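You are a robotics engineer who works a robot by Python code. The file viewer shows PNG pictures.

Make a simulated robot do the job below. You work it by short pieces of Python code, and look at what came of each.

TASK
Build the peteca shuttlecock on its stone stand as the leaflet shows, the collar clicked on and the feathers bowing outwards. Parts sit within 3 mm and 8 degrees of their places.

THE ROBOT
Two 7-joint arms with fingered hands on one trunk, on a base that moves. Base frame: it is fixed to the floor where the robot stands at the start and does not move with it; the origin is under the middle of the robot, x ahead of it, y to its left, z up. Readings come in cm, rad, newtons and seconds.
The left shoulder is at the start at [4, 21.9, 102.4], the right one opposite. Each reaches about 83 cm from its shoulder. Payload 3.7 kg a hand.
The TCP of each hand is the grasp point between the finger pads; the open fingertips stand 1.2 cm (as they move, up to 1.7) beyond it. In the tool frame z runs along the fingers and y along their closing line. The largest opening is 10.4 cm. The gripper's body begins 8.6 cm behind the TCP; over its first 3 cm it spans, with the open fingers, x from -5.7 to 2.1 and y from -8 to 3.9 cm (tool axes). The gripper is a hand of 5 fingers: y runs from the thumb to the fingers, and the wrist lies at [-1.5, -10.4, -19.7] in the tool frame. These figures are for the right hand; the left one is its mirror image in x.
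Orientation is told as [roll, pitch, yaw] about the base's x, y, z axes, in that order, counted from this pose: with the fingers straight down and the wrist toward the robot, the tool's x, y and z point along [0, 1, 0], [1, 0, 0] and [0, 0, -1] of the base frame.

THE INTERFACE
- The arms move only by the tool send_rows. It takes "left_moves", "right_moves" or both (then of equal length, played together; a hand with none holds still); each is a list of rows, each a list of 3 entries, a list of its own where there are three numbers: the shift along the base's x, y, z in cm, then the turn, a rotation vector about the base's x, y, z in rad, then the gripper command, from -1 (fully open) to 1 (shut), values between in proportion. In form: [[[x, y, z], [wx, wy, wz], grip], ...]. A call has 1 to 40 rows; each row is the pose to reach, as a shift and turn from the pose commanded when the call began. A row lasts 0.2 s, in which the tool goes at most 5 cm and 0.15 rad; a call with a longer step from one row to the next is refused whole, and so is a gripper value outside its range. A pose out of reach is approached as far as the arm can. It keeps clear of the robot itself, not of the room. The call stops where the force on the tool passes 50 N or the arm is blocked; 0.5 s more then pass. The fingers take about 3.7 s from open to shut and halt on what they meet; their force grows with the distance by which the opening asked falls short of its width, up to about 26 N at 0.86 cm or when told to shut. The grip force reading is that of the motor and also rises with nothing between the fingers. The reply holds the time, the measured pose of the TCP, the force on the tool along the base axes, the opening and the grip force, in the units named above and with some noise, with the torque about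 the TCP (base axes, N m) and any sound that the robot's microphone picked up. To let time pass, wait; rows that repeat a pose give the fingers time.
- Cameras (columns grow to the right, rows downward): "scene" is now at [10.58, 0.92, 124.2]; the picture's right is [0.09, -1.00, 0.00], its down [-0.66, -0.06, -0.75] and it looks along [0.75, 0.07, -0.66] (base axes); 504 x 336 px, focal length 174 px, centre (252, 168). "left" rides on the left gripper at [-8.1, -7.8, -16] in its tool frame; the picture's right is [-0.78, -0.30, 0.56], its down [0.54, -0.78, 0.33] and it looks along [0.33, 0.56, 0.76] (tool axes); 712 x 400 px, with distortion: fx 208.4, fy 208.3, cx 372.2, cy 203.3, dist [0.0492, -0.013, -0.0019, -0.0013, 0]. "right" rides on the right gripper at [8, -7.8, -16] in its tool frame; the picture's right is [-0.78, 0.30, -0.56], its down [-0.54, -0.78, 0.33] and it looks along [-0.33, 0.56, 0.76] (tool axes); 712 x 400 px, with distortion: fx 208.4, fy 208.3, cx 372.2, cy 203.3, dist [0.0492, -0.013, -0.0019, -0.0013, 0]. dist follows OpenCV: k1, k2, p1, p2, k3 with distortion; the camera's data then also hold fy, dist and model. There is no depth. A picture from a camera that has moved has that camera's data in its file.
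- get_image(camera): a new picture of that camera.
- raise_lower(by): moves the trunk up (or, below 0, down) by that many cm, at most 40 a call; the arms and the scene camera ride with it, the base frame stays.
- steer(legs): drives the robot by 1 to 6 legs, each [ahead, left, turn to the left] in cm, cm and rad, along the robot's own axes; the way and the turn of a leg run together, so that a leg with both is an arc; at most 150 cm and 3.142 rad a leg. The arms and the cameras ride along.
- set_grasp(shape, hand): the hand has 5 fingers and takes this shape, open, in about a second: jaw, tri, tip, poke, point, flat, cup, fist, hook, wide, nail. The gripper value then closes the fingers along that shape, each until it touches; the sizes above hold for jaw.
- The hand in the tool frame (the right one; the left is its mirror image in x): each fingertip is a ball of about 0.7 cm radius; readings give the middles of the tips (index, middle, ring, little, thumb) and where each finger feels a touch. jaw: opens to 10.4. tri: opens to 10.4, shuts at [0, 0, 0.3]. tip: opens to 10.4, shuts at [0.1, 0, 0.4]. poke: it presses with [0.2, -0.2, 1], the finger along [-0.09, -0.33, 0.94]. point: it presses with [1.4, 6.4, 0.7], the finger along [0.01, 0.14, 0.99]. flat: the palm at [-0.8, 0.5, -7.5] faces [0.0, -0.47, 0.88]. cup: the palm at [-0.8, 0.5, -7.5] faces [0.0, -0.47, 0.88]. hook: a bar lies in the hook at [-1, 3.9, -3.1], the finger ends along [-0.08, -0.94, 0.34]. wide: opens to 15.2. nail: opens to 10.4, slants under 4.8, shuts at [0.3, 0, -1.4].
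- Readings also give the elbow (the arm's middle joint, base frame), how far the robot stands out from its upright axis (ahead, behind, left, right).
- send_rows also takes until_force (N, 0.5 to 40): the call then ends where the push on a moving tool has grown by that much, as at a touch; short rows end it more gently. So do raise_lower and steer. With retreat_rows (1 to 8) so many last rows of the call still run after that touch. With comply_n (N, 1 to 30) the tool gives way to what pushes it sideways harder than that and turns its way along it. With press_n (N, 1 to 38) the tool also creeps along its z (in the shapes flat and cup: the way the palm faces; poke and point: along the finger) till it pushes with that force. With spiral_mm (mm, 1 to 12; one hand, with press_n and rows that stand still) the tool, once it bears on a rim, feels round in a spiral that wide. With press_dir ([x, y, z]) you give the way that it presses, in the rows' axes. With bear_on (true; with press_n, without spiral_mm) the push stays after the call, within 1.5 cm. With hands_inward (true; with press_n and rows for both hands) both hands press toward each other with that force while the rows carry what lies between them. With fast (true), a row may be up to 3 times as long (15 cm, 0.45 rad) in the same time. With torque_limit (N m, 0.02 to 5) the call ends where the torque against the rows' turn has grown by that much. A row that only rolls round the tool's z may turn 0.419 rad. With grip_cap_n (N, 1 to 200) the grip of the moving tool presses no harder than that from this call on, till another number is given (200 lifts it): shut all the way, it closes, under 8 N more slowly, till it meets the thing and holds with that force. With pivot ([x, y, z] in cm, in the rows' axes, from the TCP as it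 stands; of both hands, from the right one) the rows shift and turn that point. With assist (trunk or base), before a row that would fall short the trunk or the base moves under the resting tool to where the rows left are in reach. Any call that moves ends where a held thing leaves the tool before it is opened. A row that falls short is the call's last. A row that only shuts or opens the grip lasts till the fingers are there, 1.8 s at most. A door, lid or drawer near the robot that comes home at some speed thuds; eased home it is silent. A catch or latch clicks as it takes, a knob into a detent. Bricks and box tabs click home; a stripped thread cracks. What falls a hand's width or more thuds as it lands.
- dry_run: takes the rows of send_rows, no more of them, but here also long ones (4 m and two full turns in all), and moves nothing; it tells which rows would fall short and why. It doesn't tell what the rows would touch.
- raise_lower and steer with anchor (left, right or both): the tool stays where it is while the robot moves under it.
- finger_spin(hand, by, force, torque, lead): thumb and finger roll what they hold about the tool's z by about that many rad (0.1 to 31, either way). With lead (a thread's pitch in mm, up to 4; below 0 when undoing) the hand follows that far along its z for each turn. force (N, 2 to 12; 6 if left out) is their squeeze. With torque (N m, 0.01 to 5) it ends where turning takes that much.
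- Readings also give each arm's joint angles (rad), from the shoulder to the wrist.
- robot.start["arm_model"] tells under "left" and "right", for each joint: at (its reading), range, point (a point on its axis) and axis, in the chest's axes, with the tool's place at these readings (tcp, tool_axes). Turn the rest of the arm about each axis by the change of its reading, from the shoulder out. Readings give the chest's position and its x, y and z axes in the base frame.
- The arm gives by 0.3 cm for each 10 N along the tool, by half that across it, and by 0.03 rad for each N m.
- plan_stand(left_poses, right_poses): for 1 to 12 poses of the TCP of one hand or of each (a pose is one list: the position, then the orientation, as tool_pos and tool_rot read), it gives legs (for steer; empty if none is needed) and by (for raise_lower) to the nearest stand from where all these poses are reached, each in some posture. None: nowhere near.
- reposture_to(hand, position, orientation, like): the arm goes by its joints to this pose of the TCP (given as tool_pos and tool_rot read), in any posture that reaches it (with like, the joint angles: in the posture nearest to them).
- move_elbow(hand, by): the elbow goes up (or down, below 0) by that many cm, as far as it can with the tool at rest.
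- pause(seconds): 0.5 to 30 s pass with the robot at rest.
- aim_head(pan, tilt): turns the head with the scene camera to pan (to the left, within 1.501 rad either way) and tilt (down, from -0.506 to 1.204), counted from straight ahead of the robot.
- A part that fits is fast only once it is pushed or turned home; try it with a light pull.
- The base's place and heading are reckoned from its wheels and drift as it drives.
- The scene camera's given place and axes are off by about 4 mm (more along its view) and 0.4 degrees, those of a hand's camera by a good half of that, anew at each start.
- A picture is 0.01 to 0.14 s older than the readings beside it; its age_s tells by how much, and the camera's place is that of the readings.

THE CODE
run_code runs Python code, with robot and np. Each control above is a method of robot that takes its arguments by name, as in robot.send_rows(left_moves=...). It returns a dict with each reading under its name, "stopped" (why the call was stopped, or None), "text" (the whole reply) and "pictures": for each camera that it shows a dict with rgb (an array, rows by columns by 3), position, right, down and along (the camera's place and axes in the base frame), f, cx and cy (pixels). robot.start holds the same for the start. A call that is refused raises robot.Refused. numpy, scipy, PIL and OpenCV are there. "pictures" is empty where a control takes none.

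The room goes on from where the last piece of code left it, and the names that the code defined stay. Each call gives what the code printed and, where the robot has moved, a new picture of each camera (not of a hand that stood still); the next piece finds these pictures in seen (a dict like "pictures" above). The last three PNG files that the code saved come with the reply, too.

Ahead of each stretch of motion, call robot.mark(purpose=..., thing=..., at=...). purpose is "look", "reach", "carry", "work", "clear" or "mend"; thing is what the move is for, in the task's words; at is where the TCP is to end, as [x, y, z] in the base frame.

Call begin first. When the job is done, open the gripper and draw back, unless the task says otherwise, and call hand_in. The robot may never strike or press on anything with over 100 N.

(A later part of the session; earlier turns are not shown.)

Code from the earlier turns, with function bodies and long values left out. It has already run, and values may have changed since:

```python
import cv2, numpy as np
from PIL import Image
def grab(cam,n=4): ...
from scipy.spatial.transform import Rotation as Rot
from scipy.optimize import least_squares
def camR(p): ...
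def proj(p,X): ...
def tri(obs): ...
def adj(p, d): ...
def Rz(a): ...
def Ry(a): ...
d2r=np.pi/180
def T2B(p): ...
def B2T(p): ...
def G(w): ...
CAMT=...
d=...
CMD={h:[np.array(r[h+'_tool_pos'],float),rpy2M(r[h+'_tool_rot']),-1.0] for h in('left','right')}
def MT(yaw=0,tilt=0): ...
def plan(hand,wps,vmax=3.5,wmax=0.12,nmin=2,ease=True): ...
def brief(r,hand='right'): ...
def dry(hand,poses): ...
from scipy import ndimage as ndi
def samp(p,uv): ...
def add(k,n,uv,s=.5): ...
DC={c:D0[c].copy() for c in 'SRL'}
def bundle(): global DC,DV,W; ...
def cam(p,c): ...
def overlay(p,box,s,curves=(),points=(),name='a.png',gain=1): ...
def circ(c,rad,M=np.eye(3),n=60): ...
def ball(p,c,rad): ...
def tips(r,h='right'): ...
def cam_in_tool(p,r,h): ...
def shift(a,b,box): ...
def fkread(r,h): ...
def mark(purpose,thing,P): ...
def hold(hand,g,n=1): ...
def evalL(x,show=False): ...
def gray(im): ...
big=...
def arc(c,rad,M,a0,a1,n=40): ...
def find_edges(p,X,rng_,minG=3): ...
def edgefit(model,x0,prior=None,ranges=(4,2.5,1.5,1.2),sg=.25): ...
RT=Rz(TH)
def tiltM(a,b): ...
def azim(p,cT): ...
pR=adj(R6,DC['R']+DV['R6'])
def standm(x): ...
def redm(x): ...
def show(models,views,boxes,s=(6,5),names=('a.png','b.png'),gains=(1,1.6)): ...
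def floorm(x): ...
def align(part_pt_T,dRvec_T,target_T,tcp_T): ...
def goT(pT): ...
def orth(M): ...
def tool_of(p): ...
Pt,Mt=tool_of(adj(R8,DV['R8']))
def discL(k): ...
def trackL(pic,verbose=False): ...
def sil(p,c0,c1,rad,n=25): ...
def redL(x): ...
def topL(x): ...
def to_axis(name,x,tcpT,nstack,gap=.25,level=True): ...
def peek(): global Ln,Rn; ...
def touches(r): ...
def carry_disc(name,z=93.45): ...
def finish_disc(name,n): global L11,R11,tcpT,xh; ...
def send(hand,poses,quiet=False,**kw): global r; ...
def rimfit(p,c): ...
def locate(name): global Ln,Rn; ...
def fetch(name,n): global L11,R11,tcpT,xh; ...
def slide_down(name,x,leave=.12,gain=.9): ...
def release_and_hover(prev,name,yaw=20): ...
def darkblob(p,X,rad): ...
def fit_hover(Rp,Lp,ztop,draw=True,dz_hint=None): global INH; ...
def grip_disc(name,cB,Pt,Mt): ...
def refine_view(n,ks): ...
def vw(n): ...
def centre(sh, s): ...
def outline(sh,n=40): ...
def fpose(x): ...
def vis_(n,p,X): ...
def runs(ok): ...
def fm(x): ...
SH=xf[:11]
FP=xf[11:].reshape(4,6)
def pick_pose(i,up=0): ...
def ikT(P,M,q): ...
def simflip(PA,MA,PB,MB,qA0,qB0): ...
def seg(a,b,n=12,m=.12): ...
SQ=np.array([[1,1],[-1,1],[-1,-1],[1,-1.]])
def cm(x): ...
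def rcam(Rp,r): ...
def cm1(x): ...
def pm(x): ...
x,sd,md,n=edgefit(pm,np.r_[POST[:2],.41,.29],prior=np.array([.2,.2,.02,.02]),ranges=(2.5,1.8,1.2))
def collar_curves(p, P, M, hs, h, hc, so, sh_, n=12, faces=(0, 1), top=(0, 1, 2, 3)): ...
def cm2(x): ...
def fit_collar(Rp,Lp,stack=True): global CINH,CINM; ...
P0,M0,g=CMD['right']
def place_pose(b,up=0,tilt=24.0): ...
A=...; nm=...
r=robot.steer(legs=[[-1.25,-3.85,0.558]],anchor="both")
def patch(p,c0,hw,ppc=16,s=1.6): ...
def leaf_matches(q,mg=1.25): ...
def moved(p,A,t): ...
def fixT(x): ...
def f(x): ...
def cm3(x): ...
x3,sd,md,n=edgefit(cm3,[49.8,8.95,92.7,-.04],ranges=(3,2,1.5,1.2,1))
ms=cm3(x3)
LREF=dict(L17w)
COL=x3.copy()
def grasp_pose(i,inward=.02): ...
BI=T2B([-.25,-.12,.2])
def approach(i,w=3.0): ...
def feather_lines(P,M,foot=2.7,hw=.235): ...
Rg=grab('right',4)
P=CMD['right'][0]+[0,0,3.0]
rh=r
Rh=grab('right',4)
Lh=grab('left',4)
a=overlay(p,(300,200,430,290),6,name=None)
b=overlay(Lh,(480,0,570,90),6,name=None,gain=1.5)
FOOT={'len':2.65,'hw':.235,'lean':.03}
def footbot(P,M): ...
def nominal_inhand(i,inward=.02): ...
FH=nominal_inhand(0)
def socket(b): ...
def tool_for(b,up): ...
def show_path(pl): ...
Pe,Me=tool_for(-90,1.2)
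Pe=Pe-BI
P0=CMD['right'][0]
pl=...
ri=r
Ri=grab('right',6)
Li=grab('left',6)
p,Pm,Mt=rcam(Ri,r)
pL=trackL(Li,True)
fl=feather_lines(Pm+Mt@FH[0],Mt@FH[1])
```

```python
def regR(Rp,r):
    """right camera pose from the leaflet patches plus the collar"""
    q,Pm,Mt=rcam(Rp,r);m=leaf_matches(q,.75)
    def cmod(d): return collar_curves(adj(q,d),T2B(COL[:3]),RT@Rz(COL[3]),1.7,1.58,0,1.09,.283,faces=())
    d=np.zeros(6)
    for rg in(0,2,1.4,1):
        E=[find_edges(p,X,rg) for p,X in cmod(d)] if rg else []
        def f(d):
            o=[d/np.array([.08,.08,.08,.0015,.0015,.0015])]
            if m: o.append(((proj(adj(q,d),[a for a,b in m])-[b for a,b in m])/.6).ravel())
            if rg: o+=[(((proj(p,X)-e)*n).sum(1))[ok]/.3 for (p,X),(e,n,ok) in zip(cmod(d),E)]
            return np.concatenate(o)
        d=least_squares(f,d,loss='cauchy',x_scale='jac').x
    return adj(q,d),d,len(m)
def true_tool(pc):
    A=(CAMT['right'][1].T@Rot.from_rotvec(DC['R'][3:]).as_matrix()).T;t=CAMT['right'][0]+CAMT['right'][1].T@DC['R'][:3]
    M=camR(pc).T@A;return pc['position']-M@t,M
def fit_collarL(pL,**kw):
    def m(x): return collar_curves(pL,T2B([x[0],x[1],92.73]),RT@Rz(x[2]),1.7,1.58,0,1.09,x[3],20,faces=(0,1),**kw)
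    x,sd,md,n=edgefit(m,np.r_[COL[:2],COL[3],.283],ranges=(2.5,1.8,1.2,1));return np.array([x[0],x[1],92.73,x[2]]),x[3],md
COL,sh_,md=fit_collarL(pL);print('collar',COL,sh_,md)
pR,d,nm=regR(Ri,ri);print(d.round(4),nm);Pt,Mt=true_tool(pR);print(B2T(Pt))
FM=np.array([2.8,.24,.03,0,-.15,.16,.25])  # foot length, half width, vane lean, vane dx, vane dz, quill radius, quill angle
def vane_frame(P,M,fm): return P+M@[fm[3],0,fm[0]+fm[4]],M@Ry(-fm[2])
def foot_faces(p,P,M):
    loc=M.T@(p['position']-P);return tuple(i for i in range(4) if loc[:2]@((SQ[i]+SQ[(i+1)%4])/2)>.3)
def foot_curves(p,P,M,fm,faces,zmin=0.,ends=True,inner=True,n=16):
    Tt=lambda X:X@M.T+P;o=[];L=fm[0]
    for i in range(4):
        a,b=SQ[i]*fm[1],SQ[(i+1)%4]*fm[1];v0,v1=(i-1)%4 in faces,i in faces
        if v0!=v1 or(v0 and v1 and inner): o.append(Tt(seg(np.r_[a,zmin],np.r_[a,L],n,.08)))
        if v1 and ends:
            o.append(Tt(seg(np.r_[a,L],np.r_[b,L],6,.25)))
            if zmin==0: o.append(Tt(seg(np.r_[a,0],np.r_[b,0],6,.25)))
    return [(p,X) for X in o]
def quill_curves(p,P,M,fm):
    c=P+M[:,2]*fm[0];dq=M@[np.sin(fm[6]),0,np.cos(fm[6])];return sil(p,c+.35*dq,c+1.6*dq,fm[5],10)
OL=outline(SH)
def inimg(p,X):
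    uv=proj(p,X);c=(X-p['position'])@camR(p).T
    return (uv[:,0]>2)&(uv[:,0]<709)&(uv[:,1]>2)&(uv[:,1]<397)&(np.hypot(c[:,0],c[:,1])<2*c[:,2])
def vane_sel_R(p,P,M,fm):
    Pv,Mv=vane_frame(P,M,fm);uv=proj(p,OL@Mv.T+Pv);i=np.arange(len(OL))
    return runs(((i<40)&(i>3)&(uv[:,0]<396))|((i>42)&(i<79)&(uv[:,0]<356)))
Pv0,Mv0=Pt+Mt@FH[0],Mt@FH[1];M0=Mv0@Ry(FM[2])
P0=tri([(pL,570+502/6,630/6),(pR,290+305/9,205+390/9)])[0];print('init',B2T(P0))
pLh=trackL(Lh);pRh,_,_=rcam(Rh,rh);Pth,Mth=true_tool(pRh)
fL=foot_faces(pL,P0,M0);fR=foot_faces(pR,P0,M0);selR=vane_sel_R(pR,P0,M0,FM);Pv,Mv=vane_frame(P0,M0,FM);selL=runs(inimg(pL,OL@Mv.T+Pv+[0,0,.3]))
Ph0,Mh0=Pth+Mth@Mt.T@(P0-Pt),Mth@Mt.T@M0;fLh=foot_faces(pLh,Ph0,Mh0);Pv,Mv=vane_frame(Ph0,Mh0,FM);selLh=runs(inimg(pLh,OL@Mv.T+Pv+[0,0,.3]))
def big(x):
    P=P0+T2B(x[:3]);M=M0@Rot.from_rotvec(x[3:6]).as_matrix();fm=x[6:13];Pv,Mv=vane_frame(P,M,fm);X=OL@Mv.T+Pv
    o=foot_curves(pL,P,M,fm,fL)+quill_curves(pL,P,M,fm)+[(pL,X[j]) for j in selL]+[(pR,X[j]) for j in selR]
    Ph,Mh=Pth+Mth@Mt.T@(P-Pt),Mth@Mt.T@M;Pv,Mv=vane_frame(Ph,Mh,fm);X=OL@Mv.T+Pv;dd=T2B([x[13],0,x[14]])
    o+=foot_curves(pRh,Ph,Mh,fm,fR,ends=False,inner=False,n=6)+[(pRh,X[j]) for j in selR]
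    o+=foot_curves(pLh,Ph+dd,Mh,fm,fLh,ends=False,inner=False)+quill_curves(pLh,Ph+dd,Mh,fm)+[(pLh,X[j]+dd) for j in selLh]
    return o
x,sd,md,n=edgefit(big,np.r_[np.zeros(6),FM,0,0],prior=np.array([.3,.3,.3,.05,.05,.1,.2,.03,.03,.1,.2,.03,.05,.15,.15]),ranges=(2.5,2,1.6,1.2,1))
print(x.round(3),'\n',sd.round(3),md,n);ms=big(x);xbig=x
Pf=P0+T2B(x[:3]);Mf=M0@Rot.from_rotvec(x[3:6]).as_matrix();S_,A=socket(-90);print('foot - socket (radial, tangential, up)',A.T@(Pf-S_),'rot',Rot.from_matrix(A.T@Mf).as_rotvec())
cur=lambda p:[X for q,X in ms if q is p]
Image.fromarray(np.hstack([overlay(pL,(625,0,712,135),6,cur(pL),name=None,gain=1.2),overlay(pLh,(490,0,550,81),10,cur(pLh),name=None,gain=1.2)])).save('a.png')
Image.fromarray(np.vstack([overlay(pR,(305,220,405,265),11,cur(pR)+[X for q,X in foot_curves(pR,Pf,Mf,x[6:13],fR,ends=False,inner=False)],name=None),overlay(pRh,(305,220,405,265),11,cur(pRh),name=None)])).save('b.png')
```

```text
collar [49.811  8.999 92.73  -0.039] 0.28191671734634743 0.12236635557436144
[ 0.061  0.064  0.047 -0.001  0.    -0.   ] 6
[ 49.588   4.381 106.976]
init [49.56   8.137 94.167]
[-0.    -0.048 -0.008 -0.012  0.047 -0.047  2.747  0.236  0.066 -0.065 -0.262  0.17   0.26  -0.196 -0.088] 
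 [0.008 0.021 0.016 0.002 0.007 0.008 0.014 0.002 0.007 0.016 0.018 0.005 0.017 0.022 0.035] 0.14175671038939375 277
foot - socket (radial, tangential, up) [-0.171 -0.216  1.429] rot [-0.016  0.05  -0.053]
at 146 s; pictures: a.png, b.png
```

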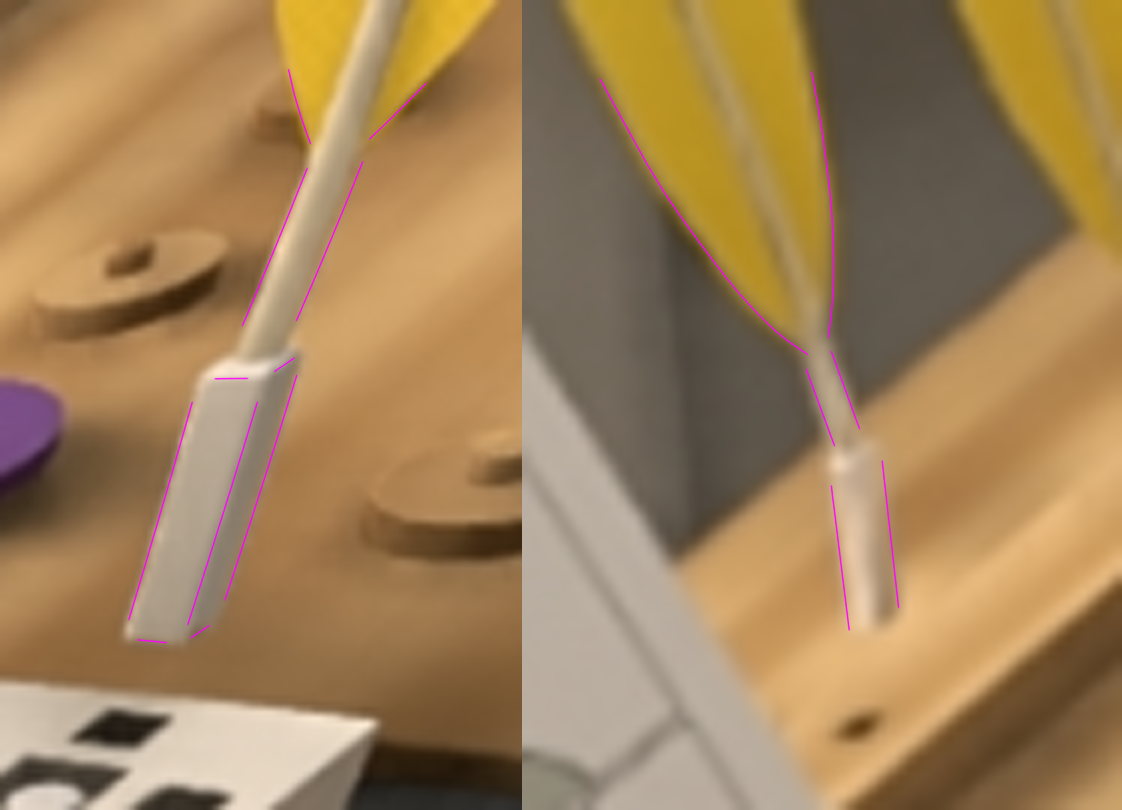

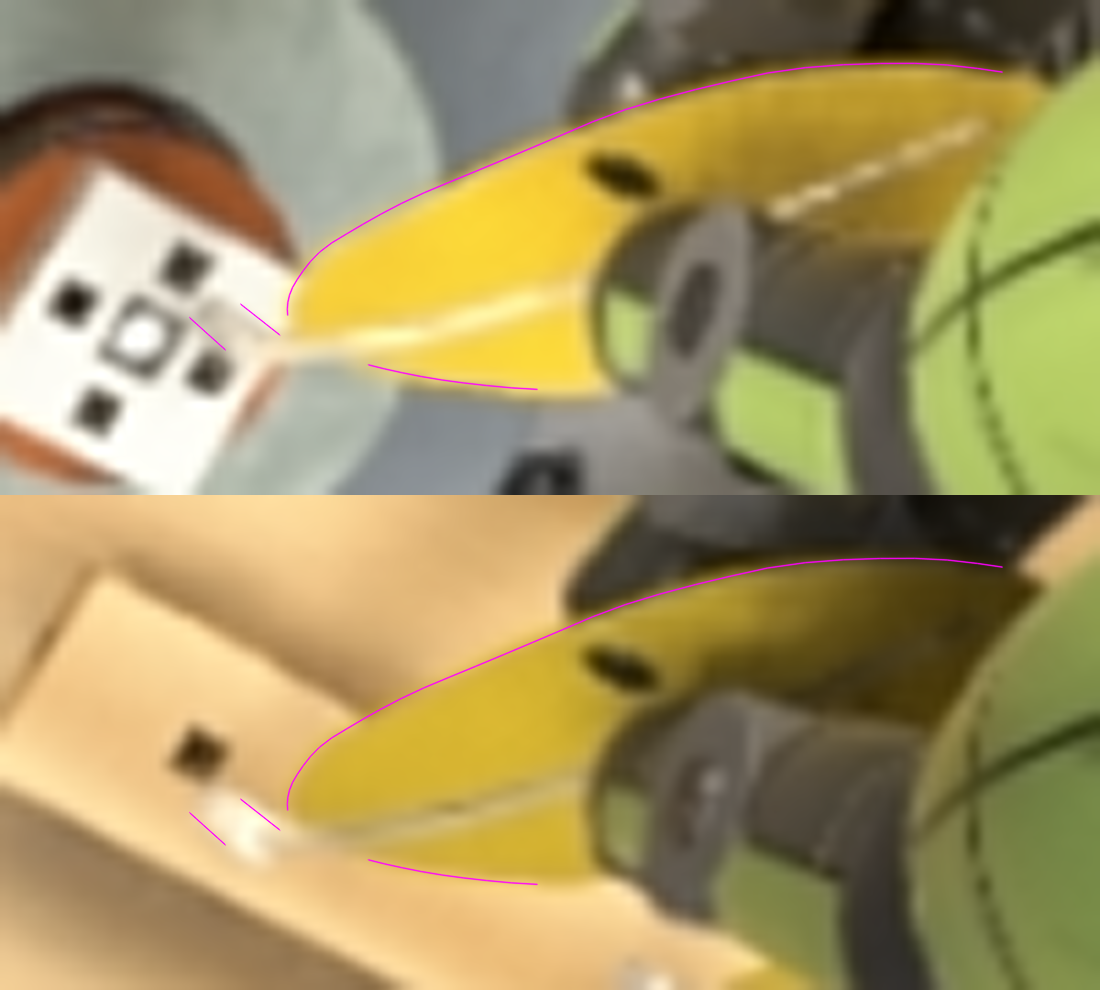

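```python
import io
FM=xbig[6:13].copy()
def prof(p,P,M,z0,z1,ch):
    a,b=proj(p,[P+M[:,2]*z0,P+M[:,2]*z1]);d=proj(p,P+M[:,2])[0]-proj(p,P)[0];d/=np.linalg.norm(d);nn=np.array([d[1],-d[0]])
    s=np.arange(-4,4.01,.5);t=np.linspace(0,1,7)[:,None,None];uv=a*(1-t)+b*t+s[None,:,None]*nn
    return s,samp(p,uv).mean(0)@ch
with np.printoptions(precision=0):
    for z0,z1 in((0,.6),(.6,1.4),(1.4,2.1),(2.4,2.9)):
        print(z0,z1,'Ri',prof(pR,Pf,Mf,z0,z1,[.33,.33,.33])[1]);Ph,Mh=Pth+Mth@Mt.T@(Pf-Pt),Mth@Mt.T@Mf;print('       Rh',prof(pRh,Ph,Mh,z0,z1,[0,0,1])[1])
print('px per cm radial, tangential, up',[(proj(pR,Pf+.1*A[:,k])[0]-proj(pR,Pf)[0])*10 for k in range(3)],[(proj(pL,Pf+.1*A[:,k])[0]-proj(pL,Pf)[0])*10 for k in range(3)])
def wire(P,M,fm):
    sq=np.vstack([SQ,SQ[:1]])*fm[1];return [np.c_[sq,z*np.ones(5)]@M.T+P for z in(0,fm[0])]
def stretch(p,lo,hi): q=dict(p);q['rgb']=(p['rgb']-lo)/(hi-lo)*255;return q
Image.fromarray(np.hstack([overlay(stretch(pR,170,255),(313,238,339,260),24,wire(Pf,Mf,FM),name=None),overlay(stretch(pRh,130,255),(313,238,339,260),24,wire(Ph,Mh,FM),name=None)])).save('a.png')
```

```text
0 0.6 Ri [213. 214. 210. 201. 192. 188. 185. 185. 189. 198. 210. 225. 237. 242. 243. 243. 243.]
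       Rh [153. 151. 152. 156. 164. 174. 182. 187. 189. 187. 181. 168. 150. 133. 124. 120. 119.]
0.6 1.4 Ri [169. 174. 182. 186. 188. 191. 195. 199. 202. 205. 213. 225. 236. 241. 243. 243. 243.]
       Rh [154. 151. 152. 158. 170. 183. 196. 203. 207. 206. 201. 190. 171. 149. 131. 122. 119.]
1.4 2.1 Ri [101. 117. 139. 166. 188. 201. 208. 211. 211. 209. 211. 221. 232. 239. 241. 241. 240.]
       Rh [154. 152. 154. 161. 174. 190. 204. 212. 217. 219. 217. 209. 189. 161. 137. 123. 118.]
2.4 2.9 Ri [147. 160. 178. 198. 214. 222. 225. 224. 219. 211. 207. 213. 225. 233. 233. 229. 222.]
       Rh [156. 155. 157. 165. 180. 198. 210. 214. 209. 204. 202. 199. 192. 171. 144. 122. 109.]
px per cm radial, tangential, up [array([ 3.767, -6.181]), array([-5.948, -3.145]), array([1.254, 1.494])] [array([12.07 , -9.436]), array([-21.185,  -1.582]), array([  4.249, -13.865])]
at 146 s; pictures: a.png
```

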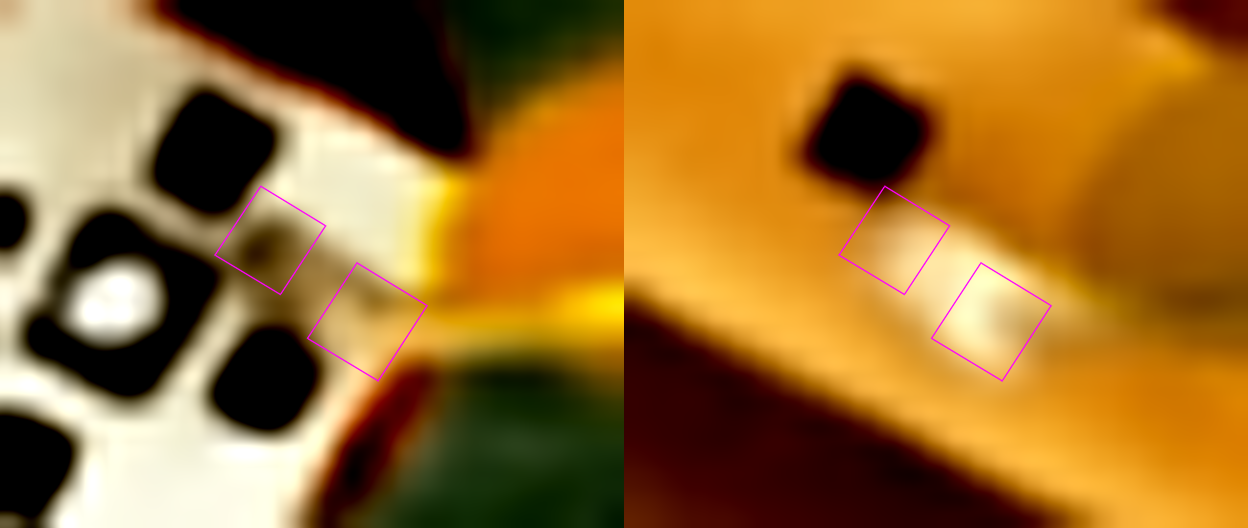

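```python
INF=[Mt.T@(Pf-Pt),Mt.T@Mf]   # foot frame in the tool
def aim(b,Pf,Mf,Pt,up,turn=1.,gain=1.):
    S_,A=socket(b);rv=turn*Rot.from_matrix(A@Mf.T).as_rotvec();t=S_+[0,0,up];t[:2]=Pf[:2]+gain*(t-Pf)[:2]
    return align(B2T(Pf),B2T(rv),B2T(t),B2T(Pt))
def measure(b,zmin=0.,loose=False,extra=None,n=5,zmaxL=None,refit=True):
    global INF,COL,Rm,Lm,pLm,pRm
    Rm=grab('right',n);Lm=grab('left',n);pL=trackL(Lm)
    if refit:
        c,_,md=fit_collarL(pL)
        if np.linalg.norm(c[:2]-COL[:2])>.03 or abs(c[3]-COL[3])>.01: print('collar moved',c-COL)
        COL=c
    q,d0,nm=regR(Rm,r);q0,_,_=rcam(Rm,r);m=leaf_matches(q0,.75);g0=np.array([0,0,.35])
    def poses(x):
        pR=adj(q0,x[:6]);Pt,Mt=true_tool(pR);dR=Rot.from_rotvec(x[9:12]).as_matrix()
        ph,mh=g0+dR@(INF[0]-g0)+x[6:9],dR@INF[1];return pR,Pt,Mt,Pt+Mt@ph,Mt@mh,ph,mh
    x=np.r_[d0,np.zeros(6)];pR,Pt,Mt,P,M,_,_=poses(x)
    fL=foot_faces(pL,P,M);fR=foot_faces(pR,P,M);sR=vane_sel_R(pR,P,M,FM)
    def model(x):
        pR,Pt,Mt,P,M,ph,mh=poses(x);Pv,Mv=vane_frame(P,M,FM);X=OL@Mv.T+Pv
        if zmaxL: fm=FM.copy();fm[0]=zmaxL;o=[c for c in foot_curves(pL,P,M,fm,fL,zmin) if np.mean((c[1]-P)@M[:,2])<zmaxL-.01]
        else: o=foot_curves(pL,P,M,FM,fL,zmin)+quill_curves(pL,P,M,FM)
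        o+=[(pR,X[j]) for j in sR]+collar_curves(pR,T2B(COL[:3]),RT@Rz(COL[3]),1.7,1.58,0,1.09,.283,faces=())
        if extra: o+=foot_curves(extra[0],extra[1]+extra[2]@ph,extra[2]@mh,FM,fR,ends=False,inner=False,n=6)
        return o
    pr=np.r_[[.08]*3,[.0015]*3,[.25 if loose else .01]*3,[.06 if loose else .01]*3]
    for rg in((4,3,2.5,2,1.5,1.1,1) if loose else (2.5,2,1.5,1.1,1)):
        E=[find_edges(p,X,rg) for p,X in model(x)]
        def f(x):
            o=[(((proj(p,X)-e)*n).sum(1))[ok]/.25 for (p,X),(e,n,ok) in zip(model(x),E)]
            if m: o.append(((proj(adj(q0,x[:6]),[a for a,b in m])-[b for a,b in m])/.6).ravel())
            o=np.concatenate(o);return np.r_[np.sign(o)*np.sqrt(np.log1p(o*o)),x/pr]
        s=least_squares(f,x,x_scale='jac');x=s.x
    pR,Pt,Mt,P,M,ph,mh=poses(x);INF=[ph,mh];S_,A=socket(b);pLm,pRm=pL,pR
    print('foot-socket (rad,tan,up)',A.T@(P-S_),'rot',Rot.from_matrix(A.T@M).as_rotvec(),'| in-hand change',x[6:12],'cam',x[:3],'med',round(np.median(np.abs(s.fun))*.25,2),len(s.fun))
    ms=model(x);u,v=proj(pL,S_+[0,0,1.2])[0].astype(int);u=min(u,667)
    Image.fromarray(np.hstack([overlay(pL,(u-45,v-50,u+45,v+45),6,[X for q,X in ms if q is pL],name=None,gain=1.2),overlay(pL,(u-28,v-25,u+17,v+32),10,name=None,gain=1.2),overlay(pR,(300,222,360,279),10,[X for q,X in ms if q is not pL and not(extra and q is extra[0])]+wire(P,M,FM)[:1],name=None)])).save('a.png')
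    return P,M,Pt
P,M=aim(-90,Pf,Mf,Pt,.35);print(B2T(P-CMD['right'][0]))
mark("carry","yellow feather",P);send('right',plan('right',[(P,M,None)],vmax=.5,wmax=.04))
Pf,Mf,Pt=measure(-90)
```

```text
[ 0.21   0.469 -0.909]
stopped None | T [ 49.77   4.86 106.4 ] err [-0.3  -0.02  0.37] [ 0.006 -0.004 -0.005] F [ 0.1 -0.   0. ] w 0.01 gf 9.9 q [2.206, 0.618, -1.888, 2.025, -1.025, 1.688, 0.281]
    right_fingertips: [[0.89, 0.71, 0.43], [-0.95, 0.6, 0.41], [-2.45, -0.42, -6.52], [-3.74, -0.46, -7.05], [0.02, -0.54, 0.34]]
    right_touch: [[0.84, 0.15, 0.38], [-0.88, 0.09, 0.38], -, -, [-0.01, -0.02, 0.29]]
    right joints allow a turn about the tool's z of: [2.967, -1.222]
    chest position: [11.85, -0.05, 116.45]
foot-socket (rad,tan,up) [-0.17  -0.009  0.597] rot [ 0.003  0.007 -0.011] | in-hand change [-0.007 -0.009  0.004  0.005  0.001  0.008] cam [0.024 0.071 0.092] med 0.13 237
at 147 s; pictures: scene, right, a.png
```

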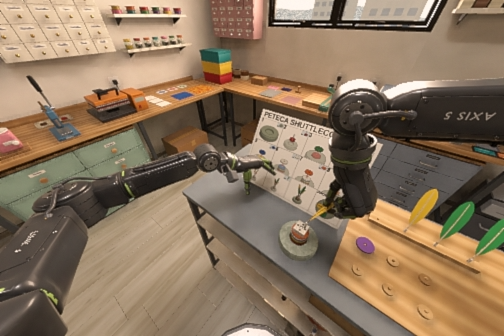

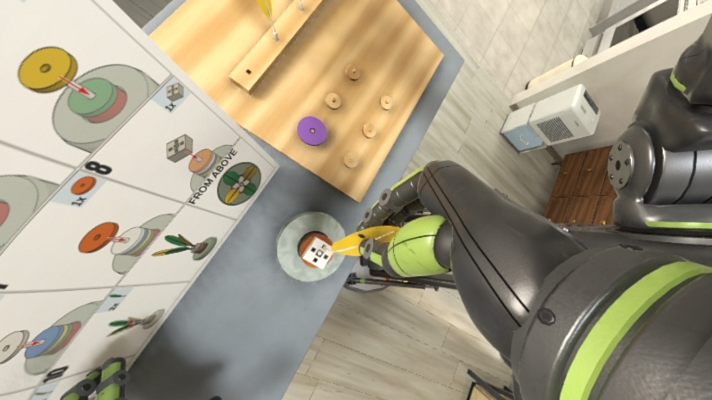

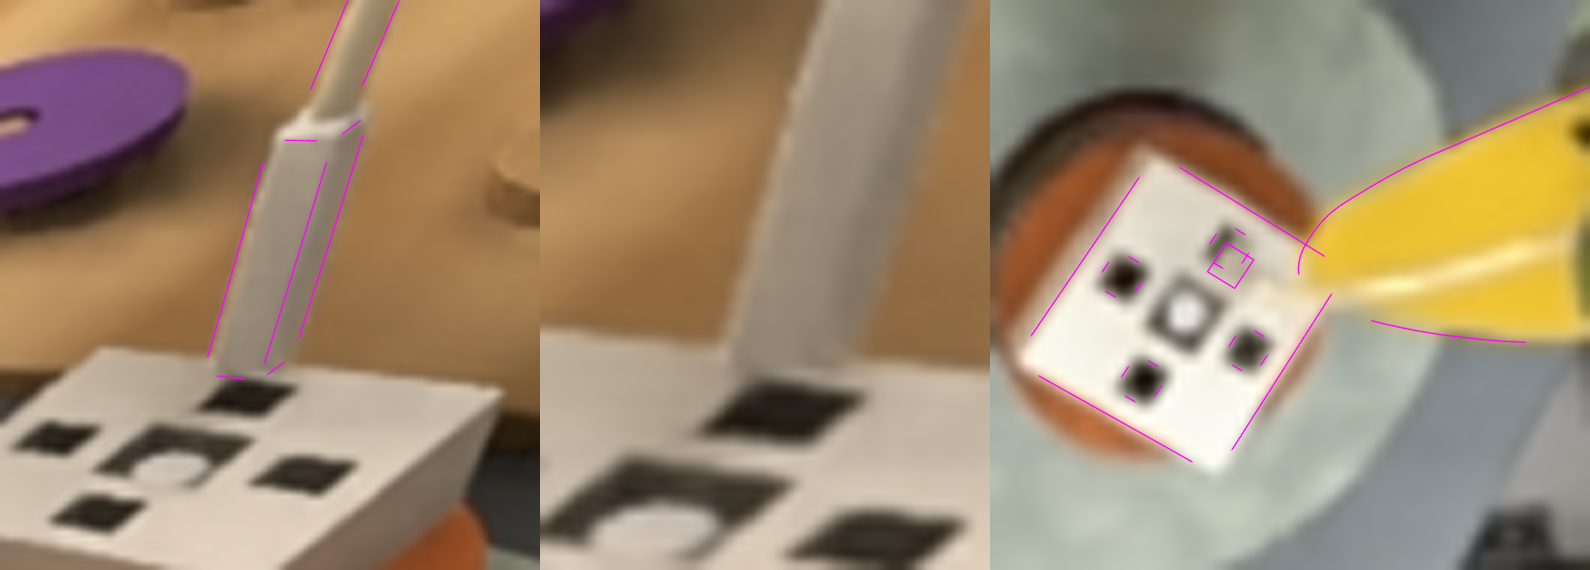

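```python
_cc=collar_curves;PLACED=[];HELD=[None]
def occluders():
    o=[]
    for P,M in PLACED+([HELD[0]] if HELD[0] is not None else []):
        Pv,Mv=vane_frame(P,M,FM);sq=SQ*.27;z0=max(0,COL[2]-P[2])
        o.append(np.vstack([np.c_[sq,z0*np.ones(4)],np.c_[sq,FM[0]*np.ones(4)]])@M.T+P)
        o.append(np.vstack([np.c_[SQ*.17,np.zeros(4)]+c for c in([0,0,FM[0]],[.55,0,FM[0]+2])])@M.T+P)
        X=OL@Mv.T+Pv
        for i in range(0,39,3): o.append(X[[i,i+3,82-i,79-i]])
    return o
def occ_mask(p,grow):
    m=np.zeros((800,1424),np.uint8)
    for X in occluders():
        c=(X-p['position'])@camR(p).T
        if (np.hypot(c[:,0],c[:,1])>2.2*c[:,2]).any(): continue
        cv2.fillConvexPoly(m,cv2.convexHull(np.round(proj(p,X)*2).astype(np.int32)),1)
    return ndi.binary_dilation(m,iterations=int(2*grow))
def free_runs(p,curves,m):
    out=[]
    for i,(q,X) in enumerate(curves):
        uv=np.clip((proj(p,X)*2).astype(int),0,[1423,799]);ok=~m[uv[:,1],uv[:,0]];lab,n=ndi.label(ok)
        out+=[(i,np.where(lab==k+1)[0]) for k in range(n) if (lab==k+1).sum()>=3]
    return out
def pick(curves,sel): return [(curves[i][0],curves[i][1][j]) for i,j in sel]
def colR(p): return _cc(p,T2B(COL[:3]),RT@Rz(COL[3]),1.7,1.58,0,1.09,.283,faces=())
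def fit_collarL(pL):
    cur=lambda x:_cc(pL,T2B([x[0],x[1],92.73]),RT@Rz(x[2]),1.7,1.58,0,1.09,x[3],20,faces=(0,1));x0=np.r_[COL[:2],COL[3],.283];sel=free_runs(pL,cur(x0),occ_mask(pL,3.5))
    x,sd,md,n=edgefit(lambda x:pick(cur(x),sel),x0,prior=np.array([1,1,1,.01]),ranges=(2.5,1.8,1.2,1));return np.array([x[0],x[1],92.73,x[2]]),x[3],md
def measure(b,zmin=0.,loose=False,extra=None,n=5,refit=True):
    global INF,COL,Rm,Lm,pLm,pRm
    Rm=grab('right',n);Lm=grab('left',n);pL=trackL(Lm)
    q,d0,nm=regR(Rm,r);q0,_,_=rcam(Rm,r);m=leaf_matches(q0,.75);g0=np.array([0,0,.35])
    def poses(x):
        pR=adj(q0,x[:6]);Pt,Mt=true_tool(pR);dR=Rot.from_rotvec(x[9:12]).as_matrix()
        ph,mh=g0+dR@(INF[0]-g0)+x[6:9],dR@INF[1];return pR,Pt,Mt,Pt+Mt@ph,Mt@mh,ph,mh
    x=np.r_[d0,np.zeros(6)];pR,Pt,Mt,P,M,_,_=poses(x)
    HELD[0]=None;mL=occ_mask(pL,1.5);HELD[0]=(P,M)
    if refit:
        c,_,md=fit_collarL(pL)
        if np.linalg.norm(c[:2]-COL[:2])>.03 or abs(c[3]-COL[3])>.01: print('collar moved',c-COL)
        COL=c
    selC=free_runs(pR,colR(pR),occ_mask(pR,1.5));HELD[0]=None
    fL=foot_faces(pL,P,M);fR=foot_faces(pR,P,M);sR=vane_sel_R(pR,P,M,FM)
    curL=lambda P,M:foot_curves(pL,P,M,FM,fL,zmin,n=22)+quill_curves(pL,P,M,FM);selF=free_runs(pL,curL(P,M),mL)
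    def model(x):
        pR,Pt,Mt,P,M,ph,mh=poses(x);Pv,Mv=vane_frame(P,M,FM);X=OL@Mv.T+Pv
        o=pick(curL(P,M),selF)+[(pR,X[j]) for j in sR]+pick(colR(pR),selC)
        if extra: o+=foot_curves(extra[0],extra[1]+extra[2]@ph,extra[2]@mh,FM,fR,ends=False,inner=False,n=6)
        return o
    pr=np.r_[[.08]*3,[.0015]*3,[.25 if loose else .01]*3,[.06 if loose else .003]*3]
    for rg in((4,3,2.5,2,1.5,1.1,1) if loose else (2.5,2,1.5,1.1,1)):
        E=[find_edges(p,X,rg) for p,X in model(x)]
        def f(x):
            o=[(((proj(p,X)-e)*n).sum(1))[ok]/.25 for (p,X),(e,n,ok) in zip(model(x),E)]
            if m: o.append(((proj(adj(q0,x[:6]),[a for a,b in m])-[b for a,b in m])/.6).ravel())
            o=np.concatenate(o);return np.r_[np.sign(o)*np.sqrt(np.log1p(o*o)),x/pr]
        s=least_squares(f,x,x_scale='jac');x=s.x
    pR,Pt,Mt,P,M,ph,mh=poses(x);INF=[ph,mh];S_,A=socket(b);pLm,pRm=pL,pR
    print('foot-socket (rad,tan,up)',A.T@(P-S_),'rot',Rot.from_matrix(A.T@M).as_rotvec(),'| in hand',ph,'change',x[6:12],'cam',x[:3],'med',round(np.median(np.abs(s.fun))*.25,2),len(s.fun))
    ms=model(x);u,v=proj(pL,S_+[0,0,1.2])[0].astype(int);u=min(u,667)
    Image.fromarray(np.hstack([overlay(pL,(u-45,v-50,u+45,v+45),6,[X for q,X in ms if q is pL],name=None,gain=1.2),overlay(pL,(u-28,v-25,u+17,v+32),10,name=None,gain=1.2),overlay(pR,(300,222,360,279),10,[X for q,X in ms if q is not pL and not(extra and q is extra[0])]+wire(P,M,FM)[:1],name=None)])).save('a.png')
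    return P,M,Pt
Pf,Mf,Pt=measure(-90,extra=(pRh,Pth,Mth))
def nudge(b,up,thing,turn=0.,gain=1.,vmax=.2):
    P,M=aim(b,Pf,Mf,Pt,up,turn,gain);print('command (rad,tan,up)',socket(b)[1].T@(P-CMD['right'][0]))
    assert np.linalg.norm(P-CMD['right'][0])<2.5
    mark("carry",thing,P);send('right',plan('right',[(P,M,None)],vmax=vmax,wmax=.04,ease=False),quiet=True)
nudge(-90,.2,"yellow feather");Pf,Mf,Pt=measure(-90,extra=(pRh,Pth,Mth))
```

```text
foot-socket (rad,tan,up) [-0.154 -0.002  0.589] rot [ 0.004  0.006 -0.012] | in hand [-0.153  1.87  13.212] change [-0.004  0.001 -0.    -0.002  0.001  0.001] cam [0.021 0.072 0.095] med 0.12 254
command (rad,tan,up) [ 0.154  0.002 -0.389]
foot-socket (rad,tan,up) [0.141 0.046 0.196] rot [ 0.003  0.008 -0.014] | in hand [-0.166  1.87  13.21 ] change [-0.005  0.001 -0.002 -0.    -0.001  0.001] cam [0.034 0.048 0.089] med 0.13 254
at 148 s; pictures: scene, right, a.png
```

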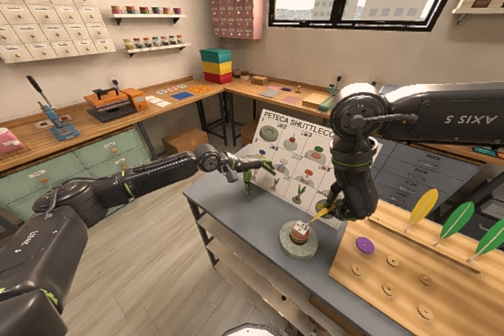

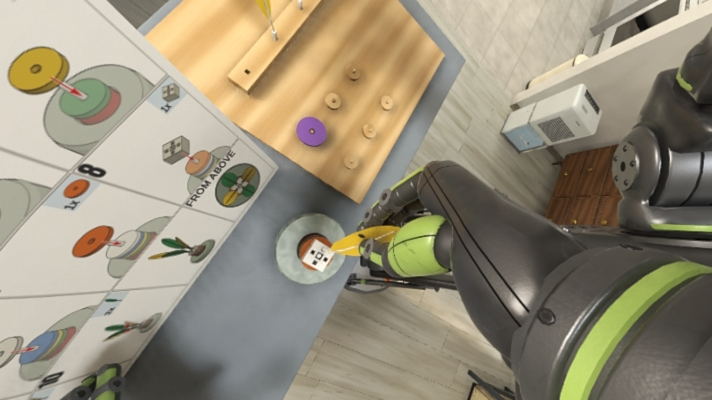

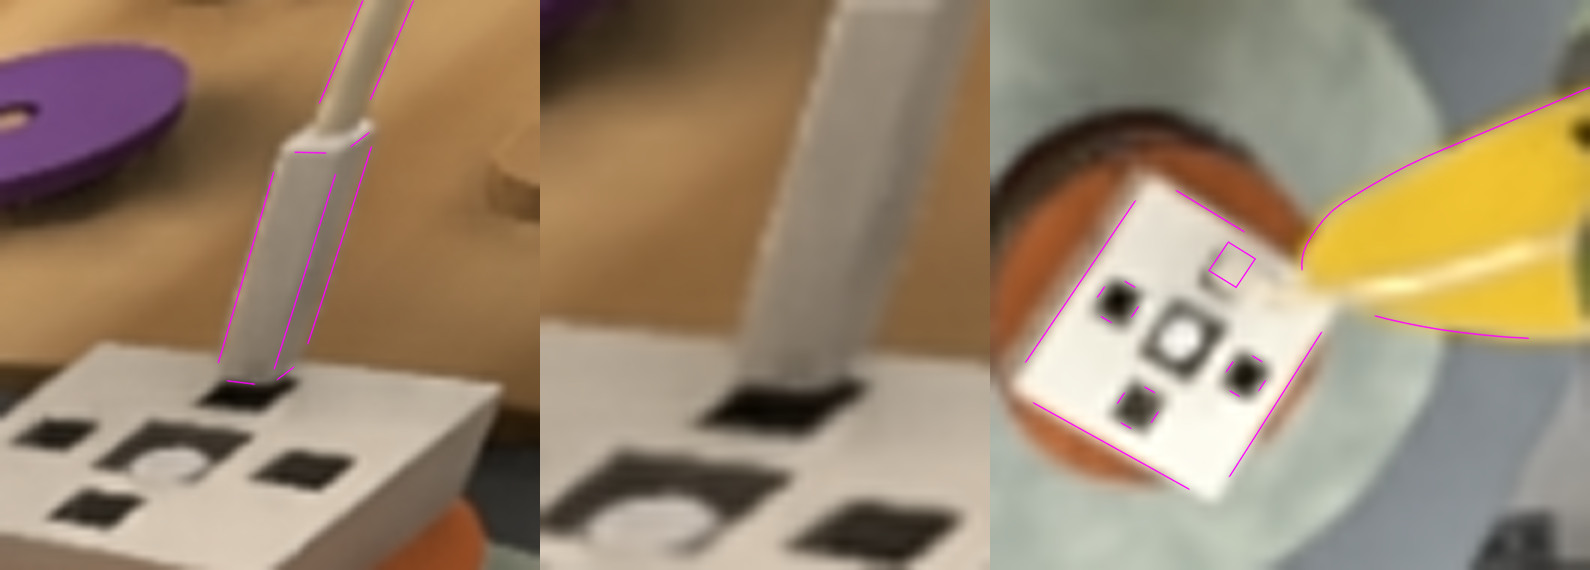

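```python
nudge(-90,.12,"yellow feather",gain=.85);brief(r);Pf,Mf,Pt=measure(-90,extra=(pRh,Pth,Mth))
```

```text
command (rad,tan,up) [-0.12  -0.039 -0.076]
stopped None | T [ 49.7    4.7  105.88] err [-0.32 -0.15  0.31] [ 0.007 -0.004 -0.007] F [-0.3  0.6 -0.6] w 0.01 gf 10.7 q [2.197, 0.621, -1.892, 2.037, -1.033, 1.677, 0.29]
    right_fingertips: [[0.89, 0.71, 0.43], [-0.95, 0.6, 0.41], [-2.45, -0.42, -6.52], [-3.74, -0.46, -7.05], [0.02, -0.54, 0.34]]
    right_touch: [[0.87, 0.22, 0.37], [-0.9, 0.13, 0.4], -, -, [-0.09, -0.12, 0.34]]
    right joints allow a turn about the tool's z of: [2.967, -1.222]
    chest position: [11.86, -0.07, 116.45]
foot-socket (rad,tan,up) [-0.008 -0.101  0.08 ] rot [ 0.001  0.004 -0.016] | in hand [-0.171  1.896 13.206] change [ 0.003  0.001 -0.    -0.002 -0.     0.003] cam [-0.086  0.042  0.075] med 0.12 254
at 148 s; pictures: scene, a.png
```

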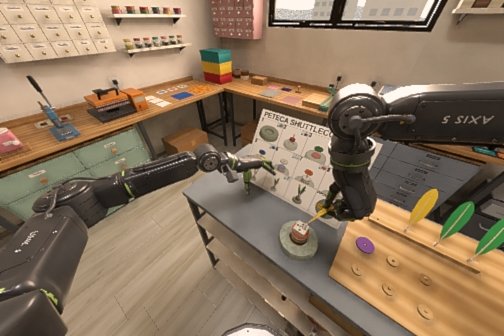

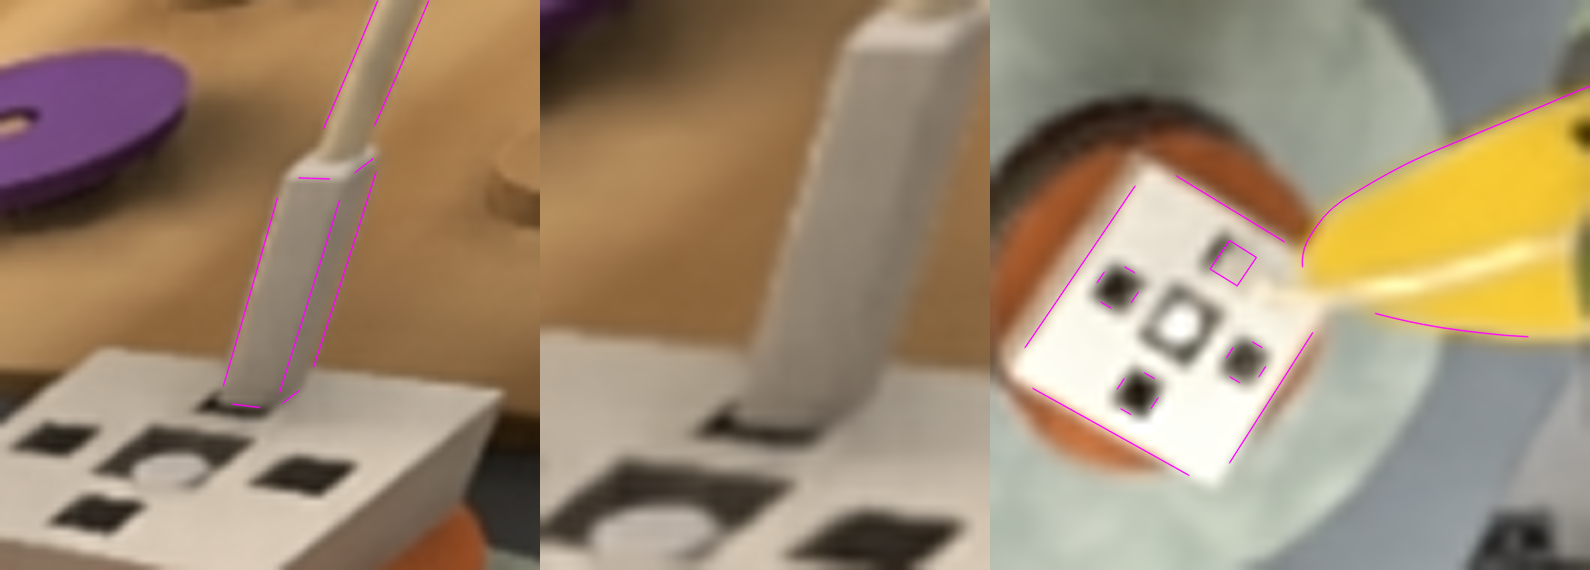

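```python
def sway(): return B2T(pLm['position']-LREF['position']).round(3),(proj(pLm,T2B(COL[:3]))-proj(LREF,T2B(COL[:3])))[0].round(2)
print(sway(),Lm['age_s'],Rm['age_s'])
r=robot.pause(seconds=0.6);brief(r);Pf,Mf,Pt=measure(-90,extra=(pRh,Pth,Mth));print(sway())
```

```text
(array([-0.02 ,  0.035, -0.027]), array([ 0.48, -0.48])) 0.027 0.025
stopped None | T [ 49.7    4.7  105.88] err [-0.32 -0.15  0.31] [ 0.007 -0.004 -0.007] F [-0.1  0.6  0.4] w 0.01 gf 9.6 q [2.197, 0.621, -1.892, 2.037, -1.033, 1.677, 0.29]
    right_mean force: [0.06, 0.01, 0.0]
    right_fingertips: [[0.89, 0.71, 0.43], [-0.95, 0.6, 0.41], [-2.45, -0.42, -6.52], [-3.74, -0.46, -7.05], [0.02, -0.54, 0.34]]
    right_touch: [[0.85, 0.2, 0.36], [-0.93, 0.07, 0.44], -, -, [-0.1, 0.03, 0.36]]
    chest position: [11.86, -0.08, 116.45]
foot-socket (rad,tan,up) [-0.02  -0.089  0.087] rot [ 0.002  0.005 -0.019] | in hand [-0.163  1.893 13.206] change [-0.001 -0.001 -0.     0.     0.001  0.002] cam [-0.07   0.049  0.077] med 0.12 255
(array([-0.019,  0.03 , -0.029]), array([ 0.44, -0.42]))
at 149 s; pictures: scene, a.png
```

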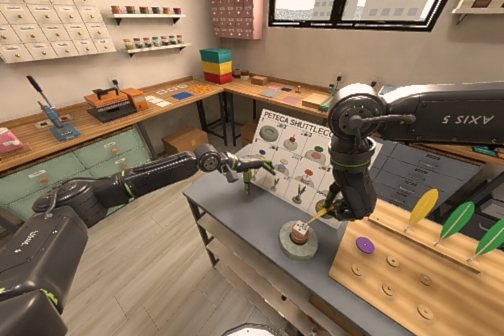

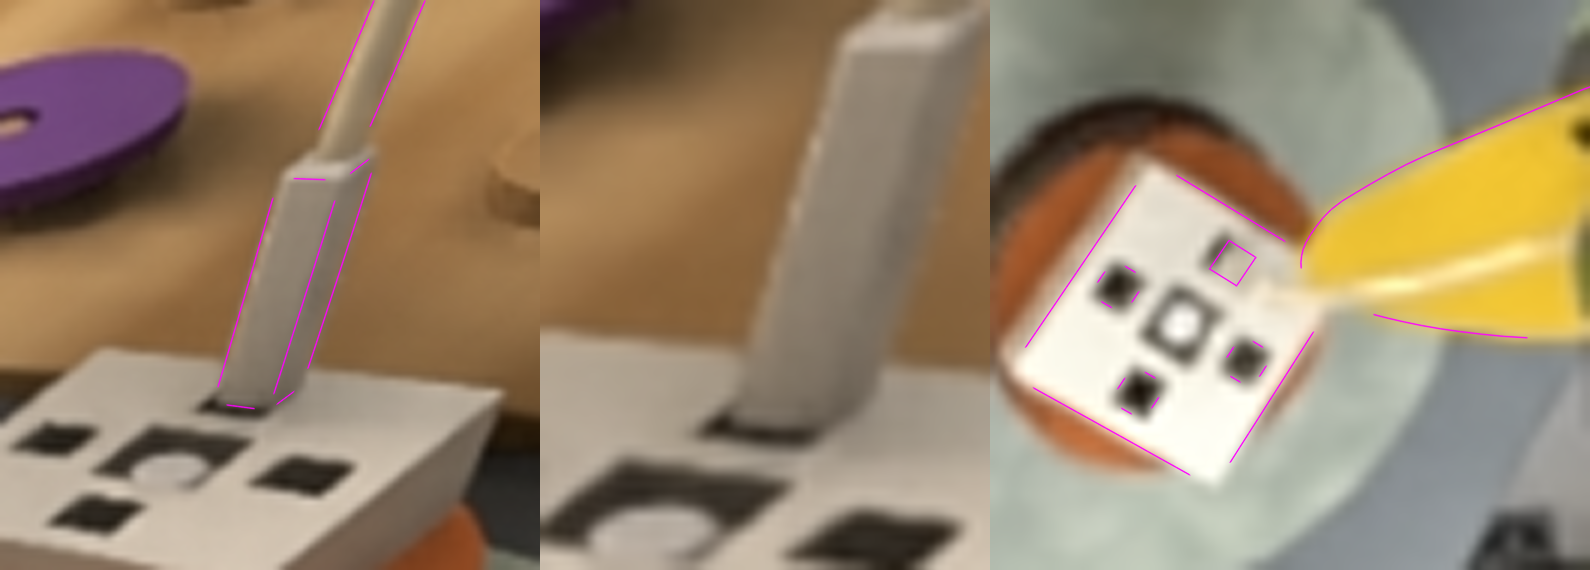

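```python
def step(b,rad,tan,downs,thing,**kw):
    A=socket(b)[1];P0,M0,g=CMD['right'];pl=[(P0+A@[rad,tan,-z],M0,g) for z in downs]
    mark("carry",thing,pl[-1][0]);send('right',pl,**kw)
step(-90,.015,.068,[0,.08,.18,.28],"yellow feather",until_force=3)
Pf,Mf,Pt=measure(-90,zmin=.35)
```

```text
stopped None | T [ 49.88   4.74 105.72] err [-0.22 -0.08  0.43] [ 0.005 -0.003 -0.006] F [-0.2 -1.   1.4] w 0.01 gf 10.1 q [2.192, 0.621, -1.894, 2.033, -1.04, 1.676, 0.286]
    right_fingertips: [[0.89, 0.71, 0.43], [-0.95, 0.6, 0.41], [-2.45, -0.42, -6.52], [-3.74, -0.46, -7.05], [-0.11, -0.66, 0.25]]
    right_touch: [[0.95, 0.22, 0.45], [-0.84, 0.12, 0.44], -, -, [-0.11, 0.02, 0.32]]
    right joints allow a turn about the tool's z of: [2.967, -1.222]
    chest position: [11.85, -0.1, 116.46]
foot-socket (rad,tan,up) [-0.139  0.031 -0.014] rot [ 0.002  0.012 -0.019] | in hand [-0.17   1.815 13.213] change [-0.005 -0.004 -0.004  0.006 -0.     0.001] cam [0.017 0.089 0.041] med 0.12 234
at 150 s; pictures: scene, a.png
```

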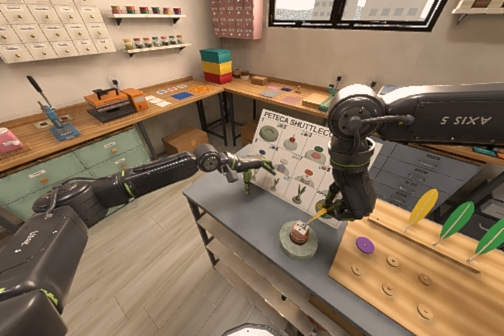

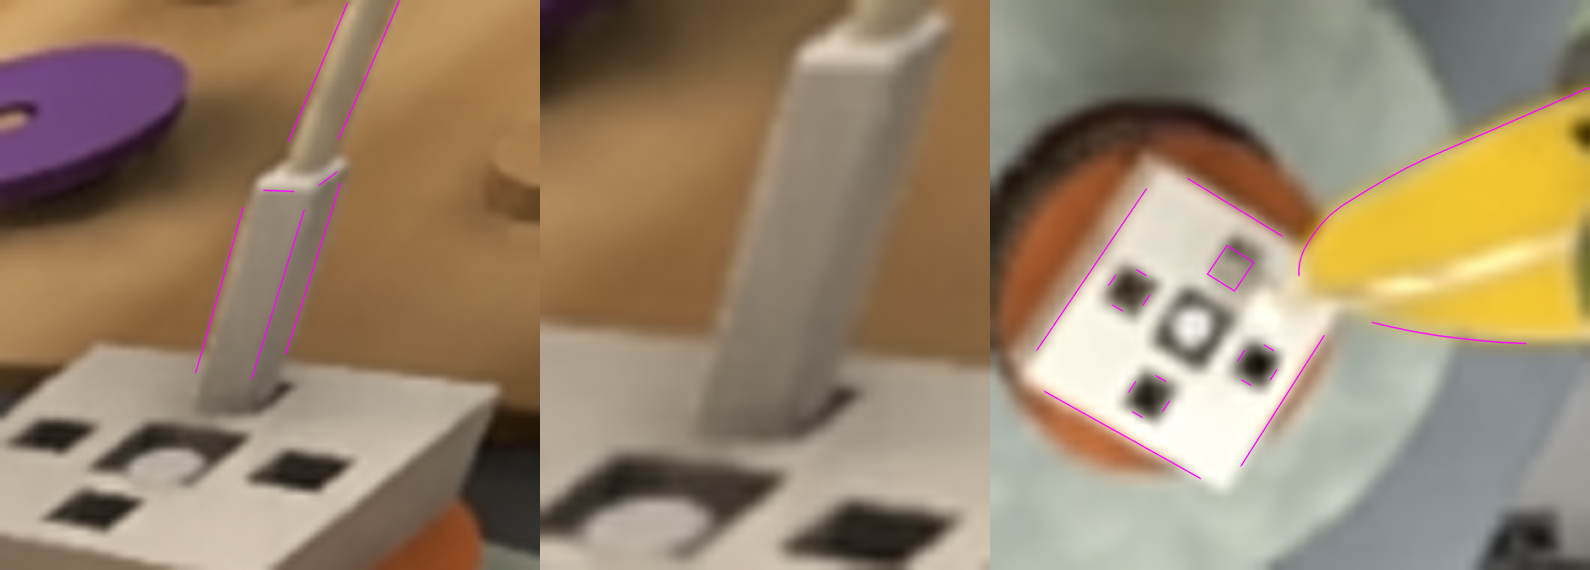

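```python
def path(b,pts,thing,**kw):
    A=socket(b)[1];P0,M0,g=CMD['right'];pl=[(P0+A@np.array(p,float),M0,g) for p in pts]
    mark("carry",thing,pl[-1][0]);send('right',pl,**kw)
path(-90,[(.05,-.01,.03),(.1,-.02,.03),(.15,-.02,0),(.17,-.02,-.06)],"yellow feather",until_force=3)
Pf,Mf,Pt=measure(-90,zmin=.45)
```

```text
stopped None | T [ 49.84   4.61 105.62] err [-0.23 -0.05  0.39] [ 0.005 -0.002 -0.007] F [-0.8  0.2  1.6] w 0.01 gf 10.1 q [2.192, 0.623, -1.894, 2.037, -1.04, 1.676, 0.288]
    right_fingertips: [[0.89, 0.71, 0.43], [-0.95, 0.6, 0.41], [-2.45, -0.42, -6.52], [-3.74, -0.46, -7.05], [-0.11, -0.66, 0.25]]
    right_touch: [[0.91, 0.23, 0.29], [-0.89, 0.18, 0.35], -, -, [-0.07, 0.04, 0.27]]
    right joints allow a turn about the tool's z of: [2.967, -1.222]
    chest position: [11.85, -0.09, 116.45]
foot-socket (rad,tan,up) [-0.132  0.028 -0.017] rot [ 0.003  0.019 -0.019] | in hand [-0.147  1.733 13.221] change [-0.001 -0.001 -0.004  0.006  0.002  0.   ] cam [-0.039  0.123  0.005] med 0.12 234
at 151 s; pictures: scene, a.png
```

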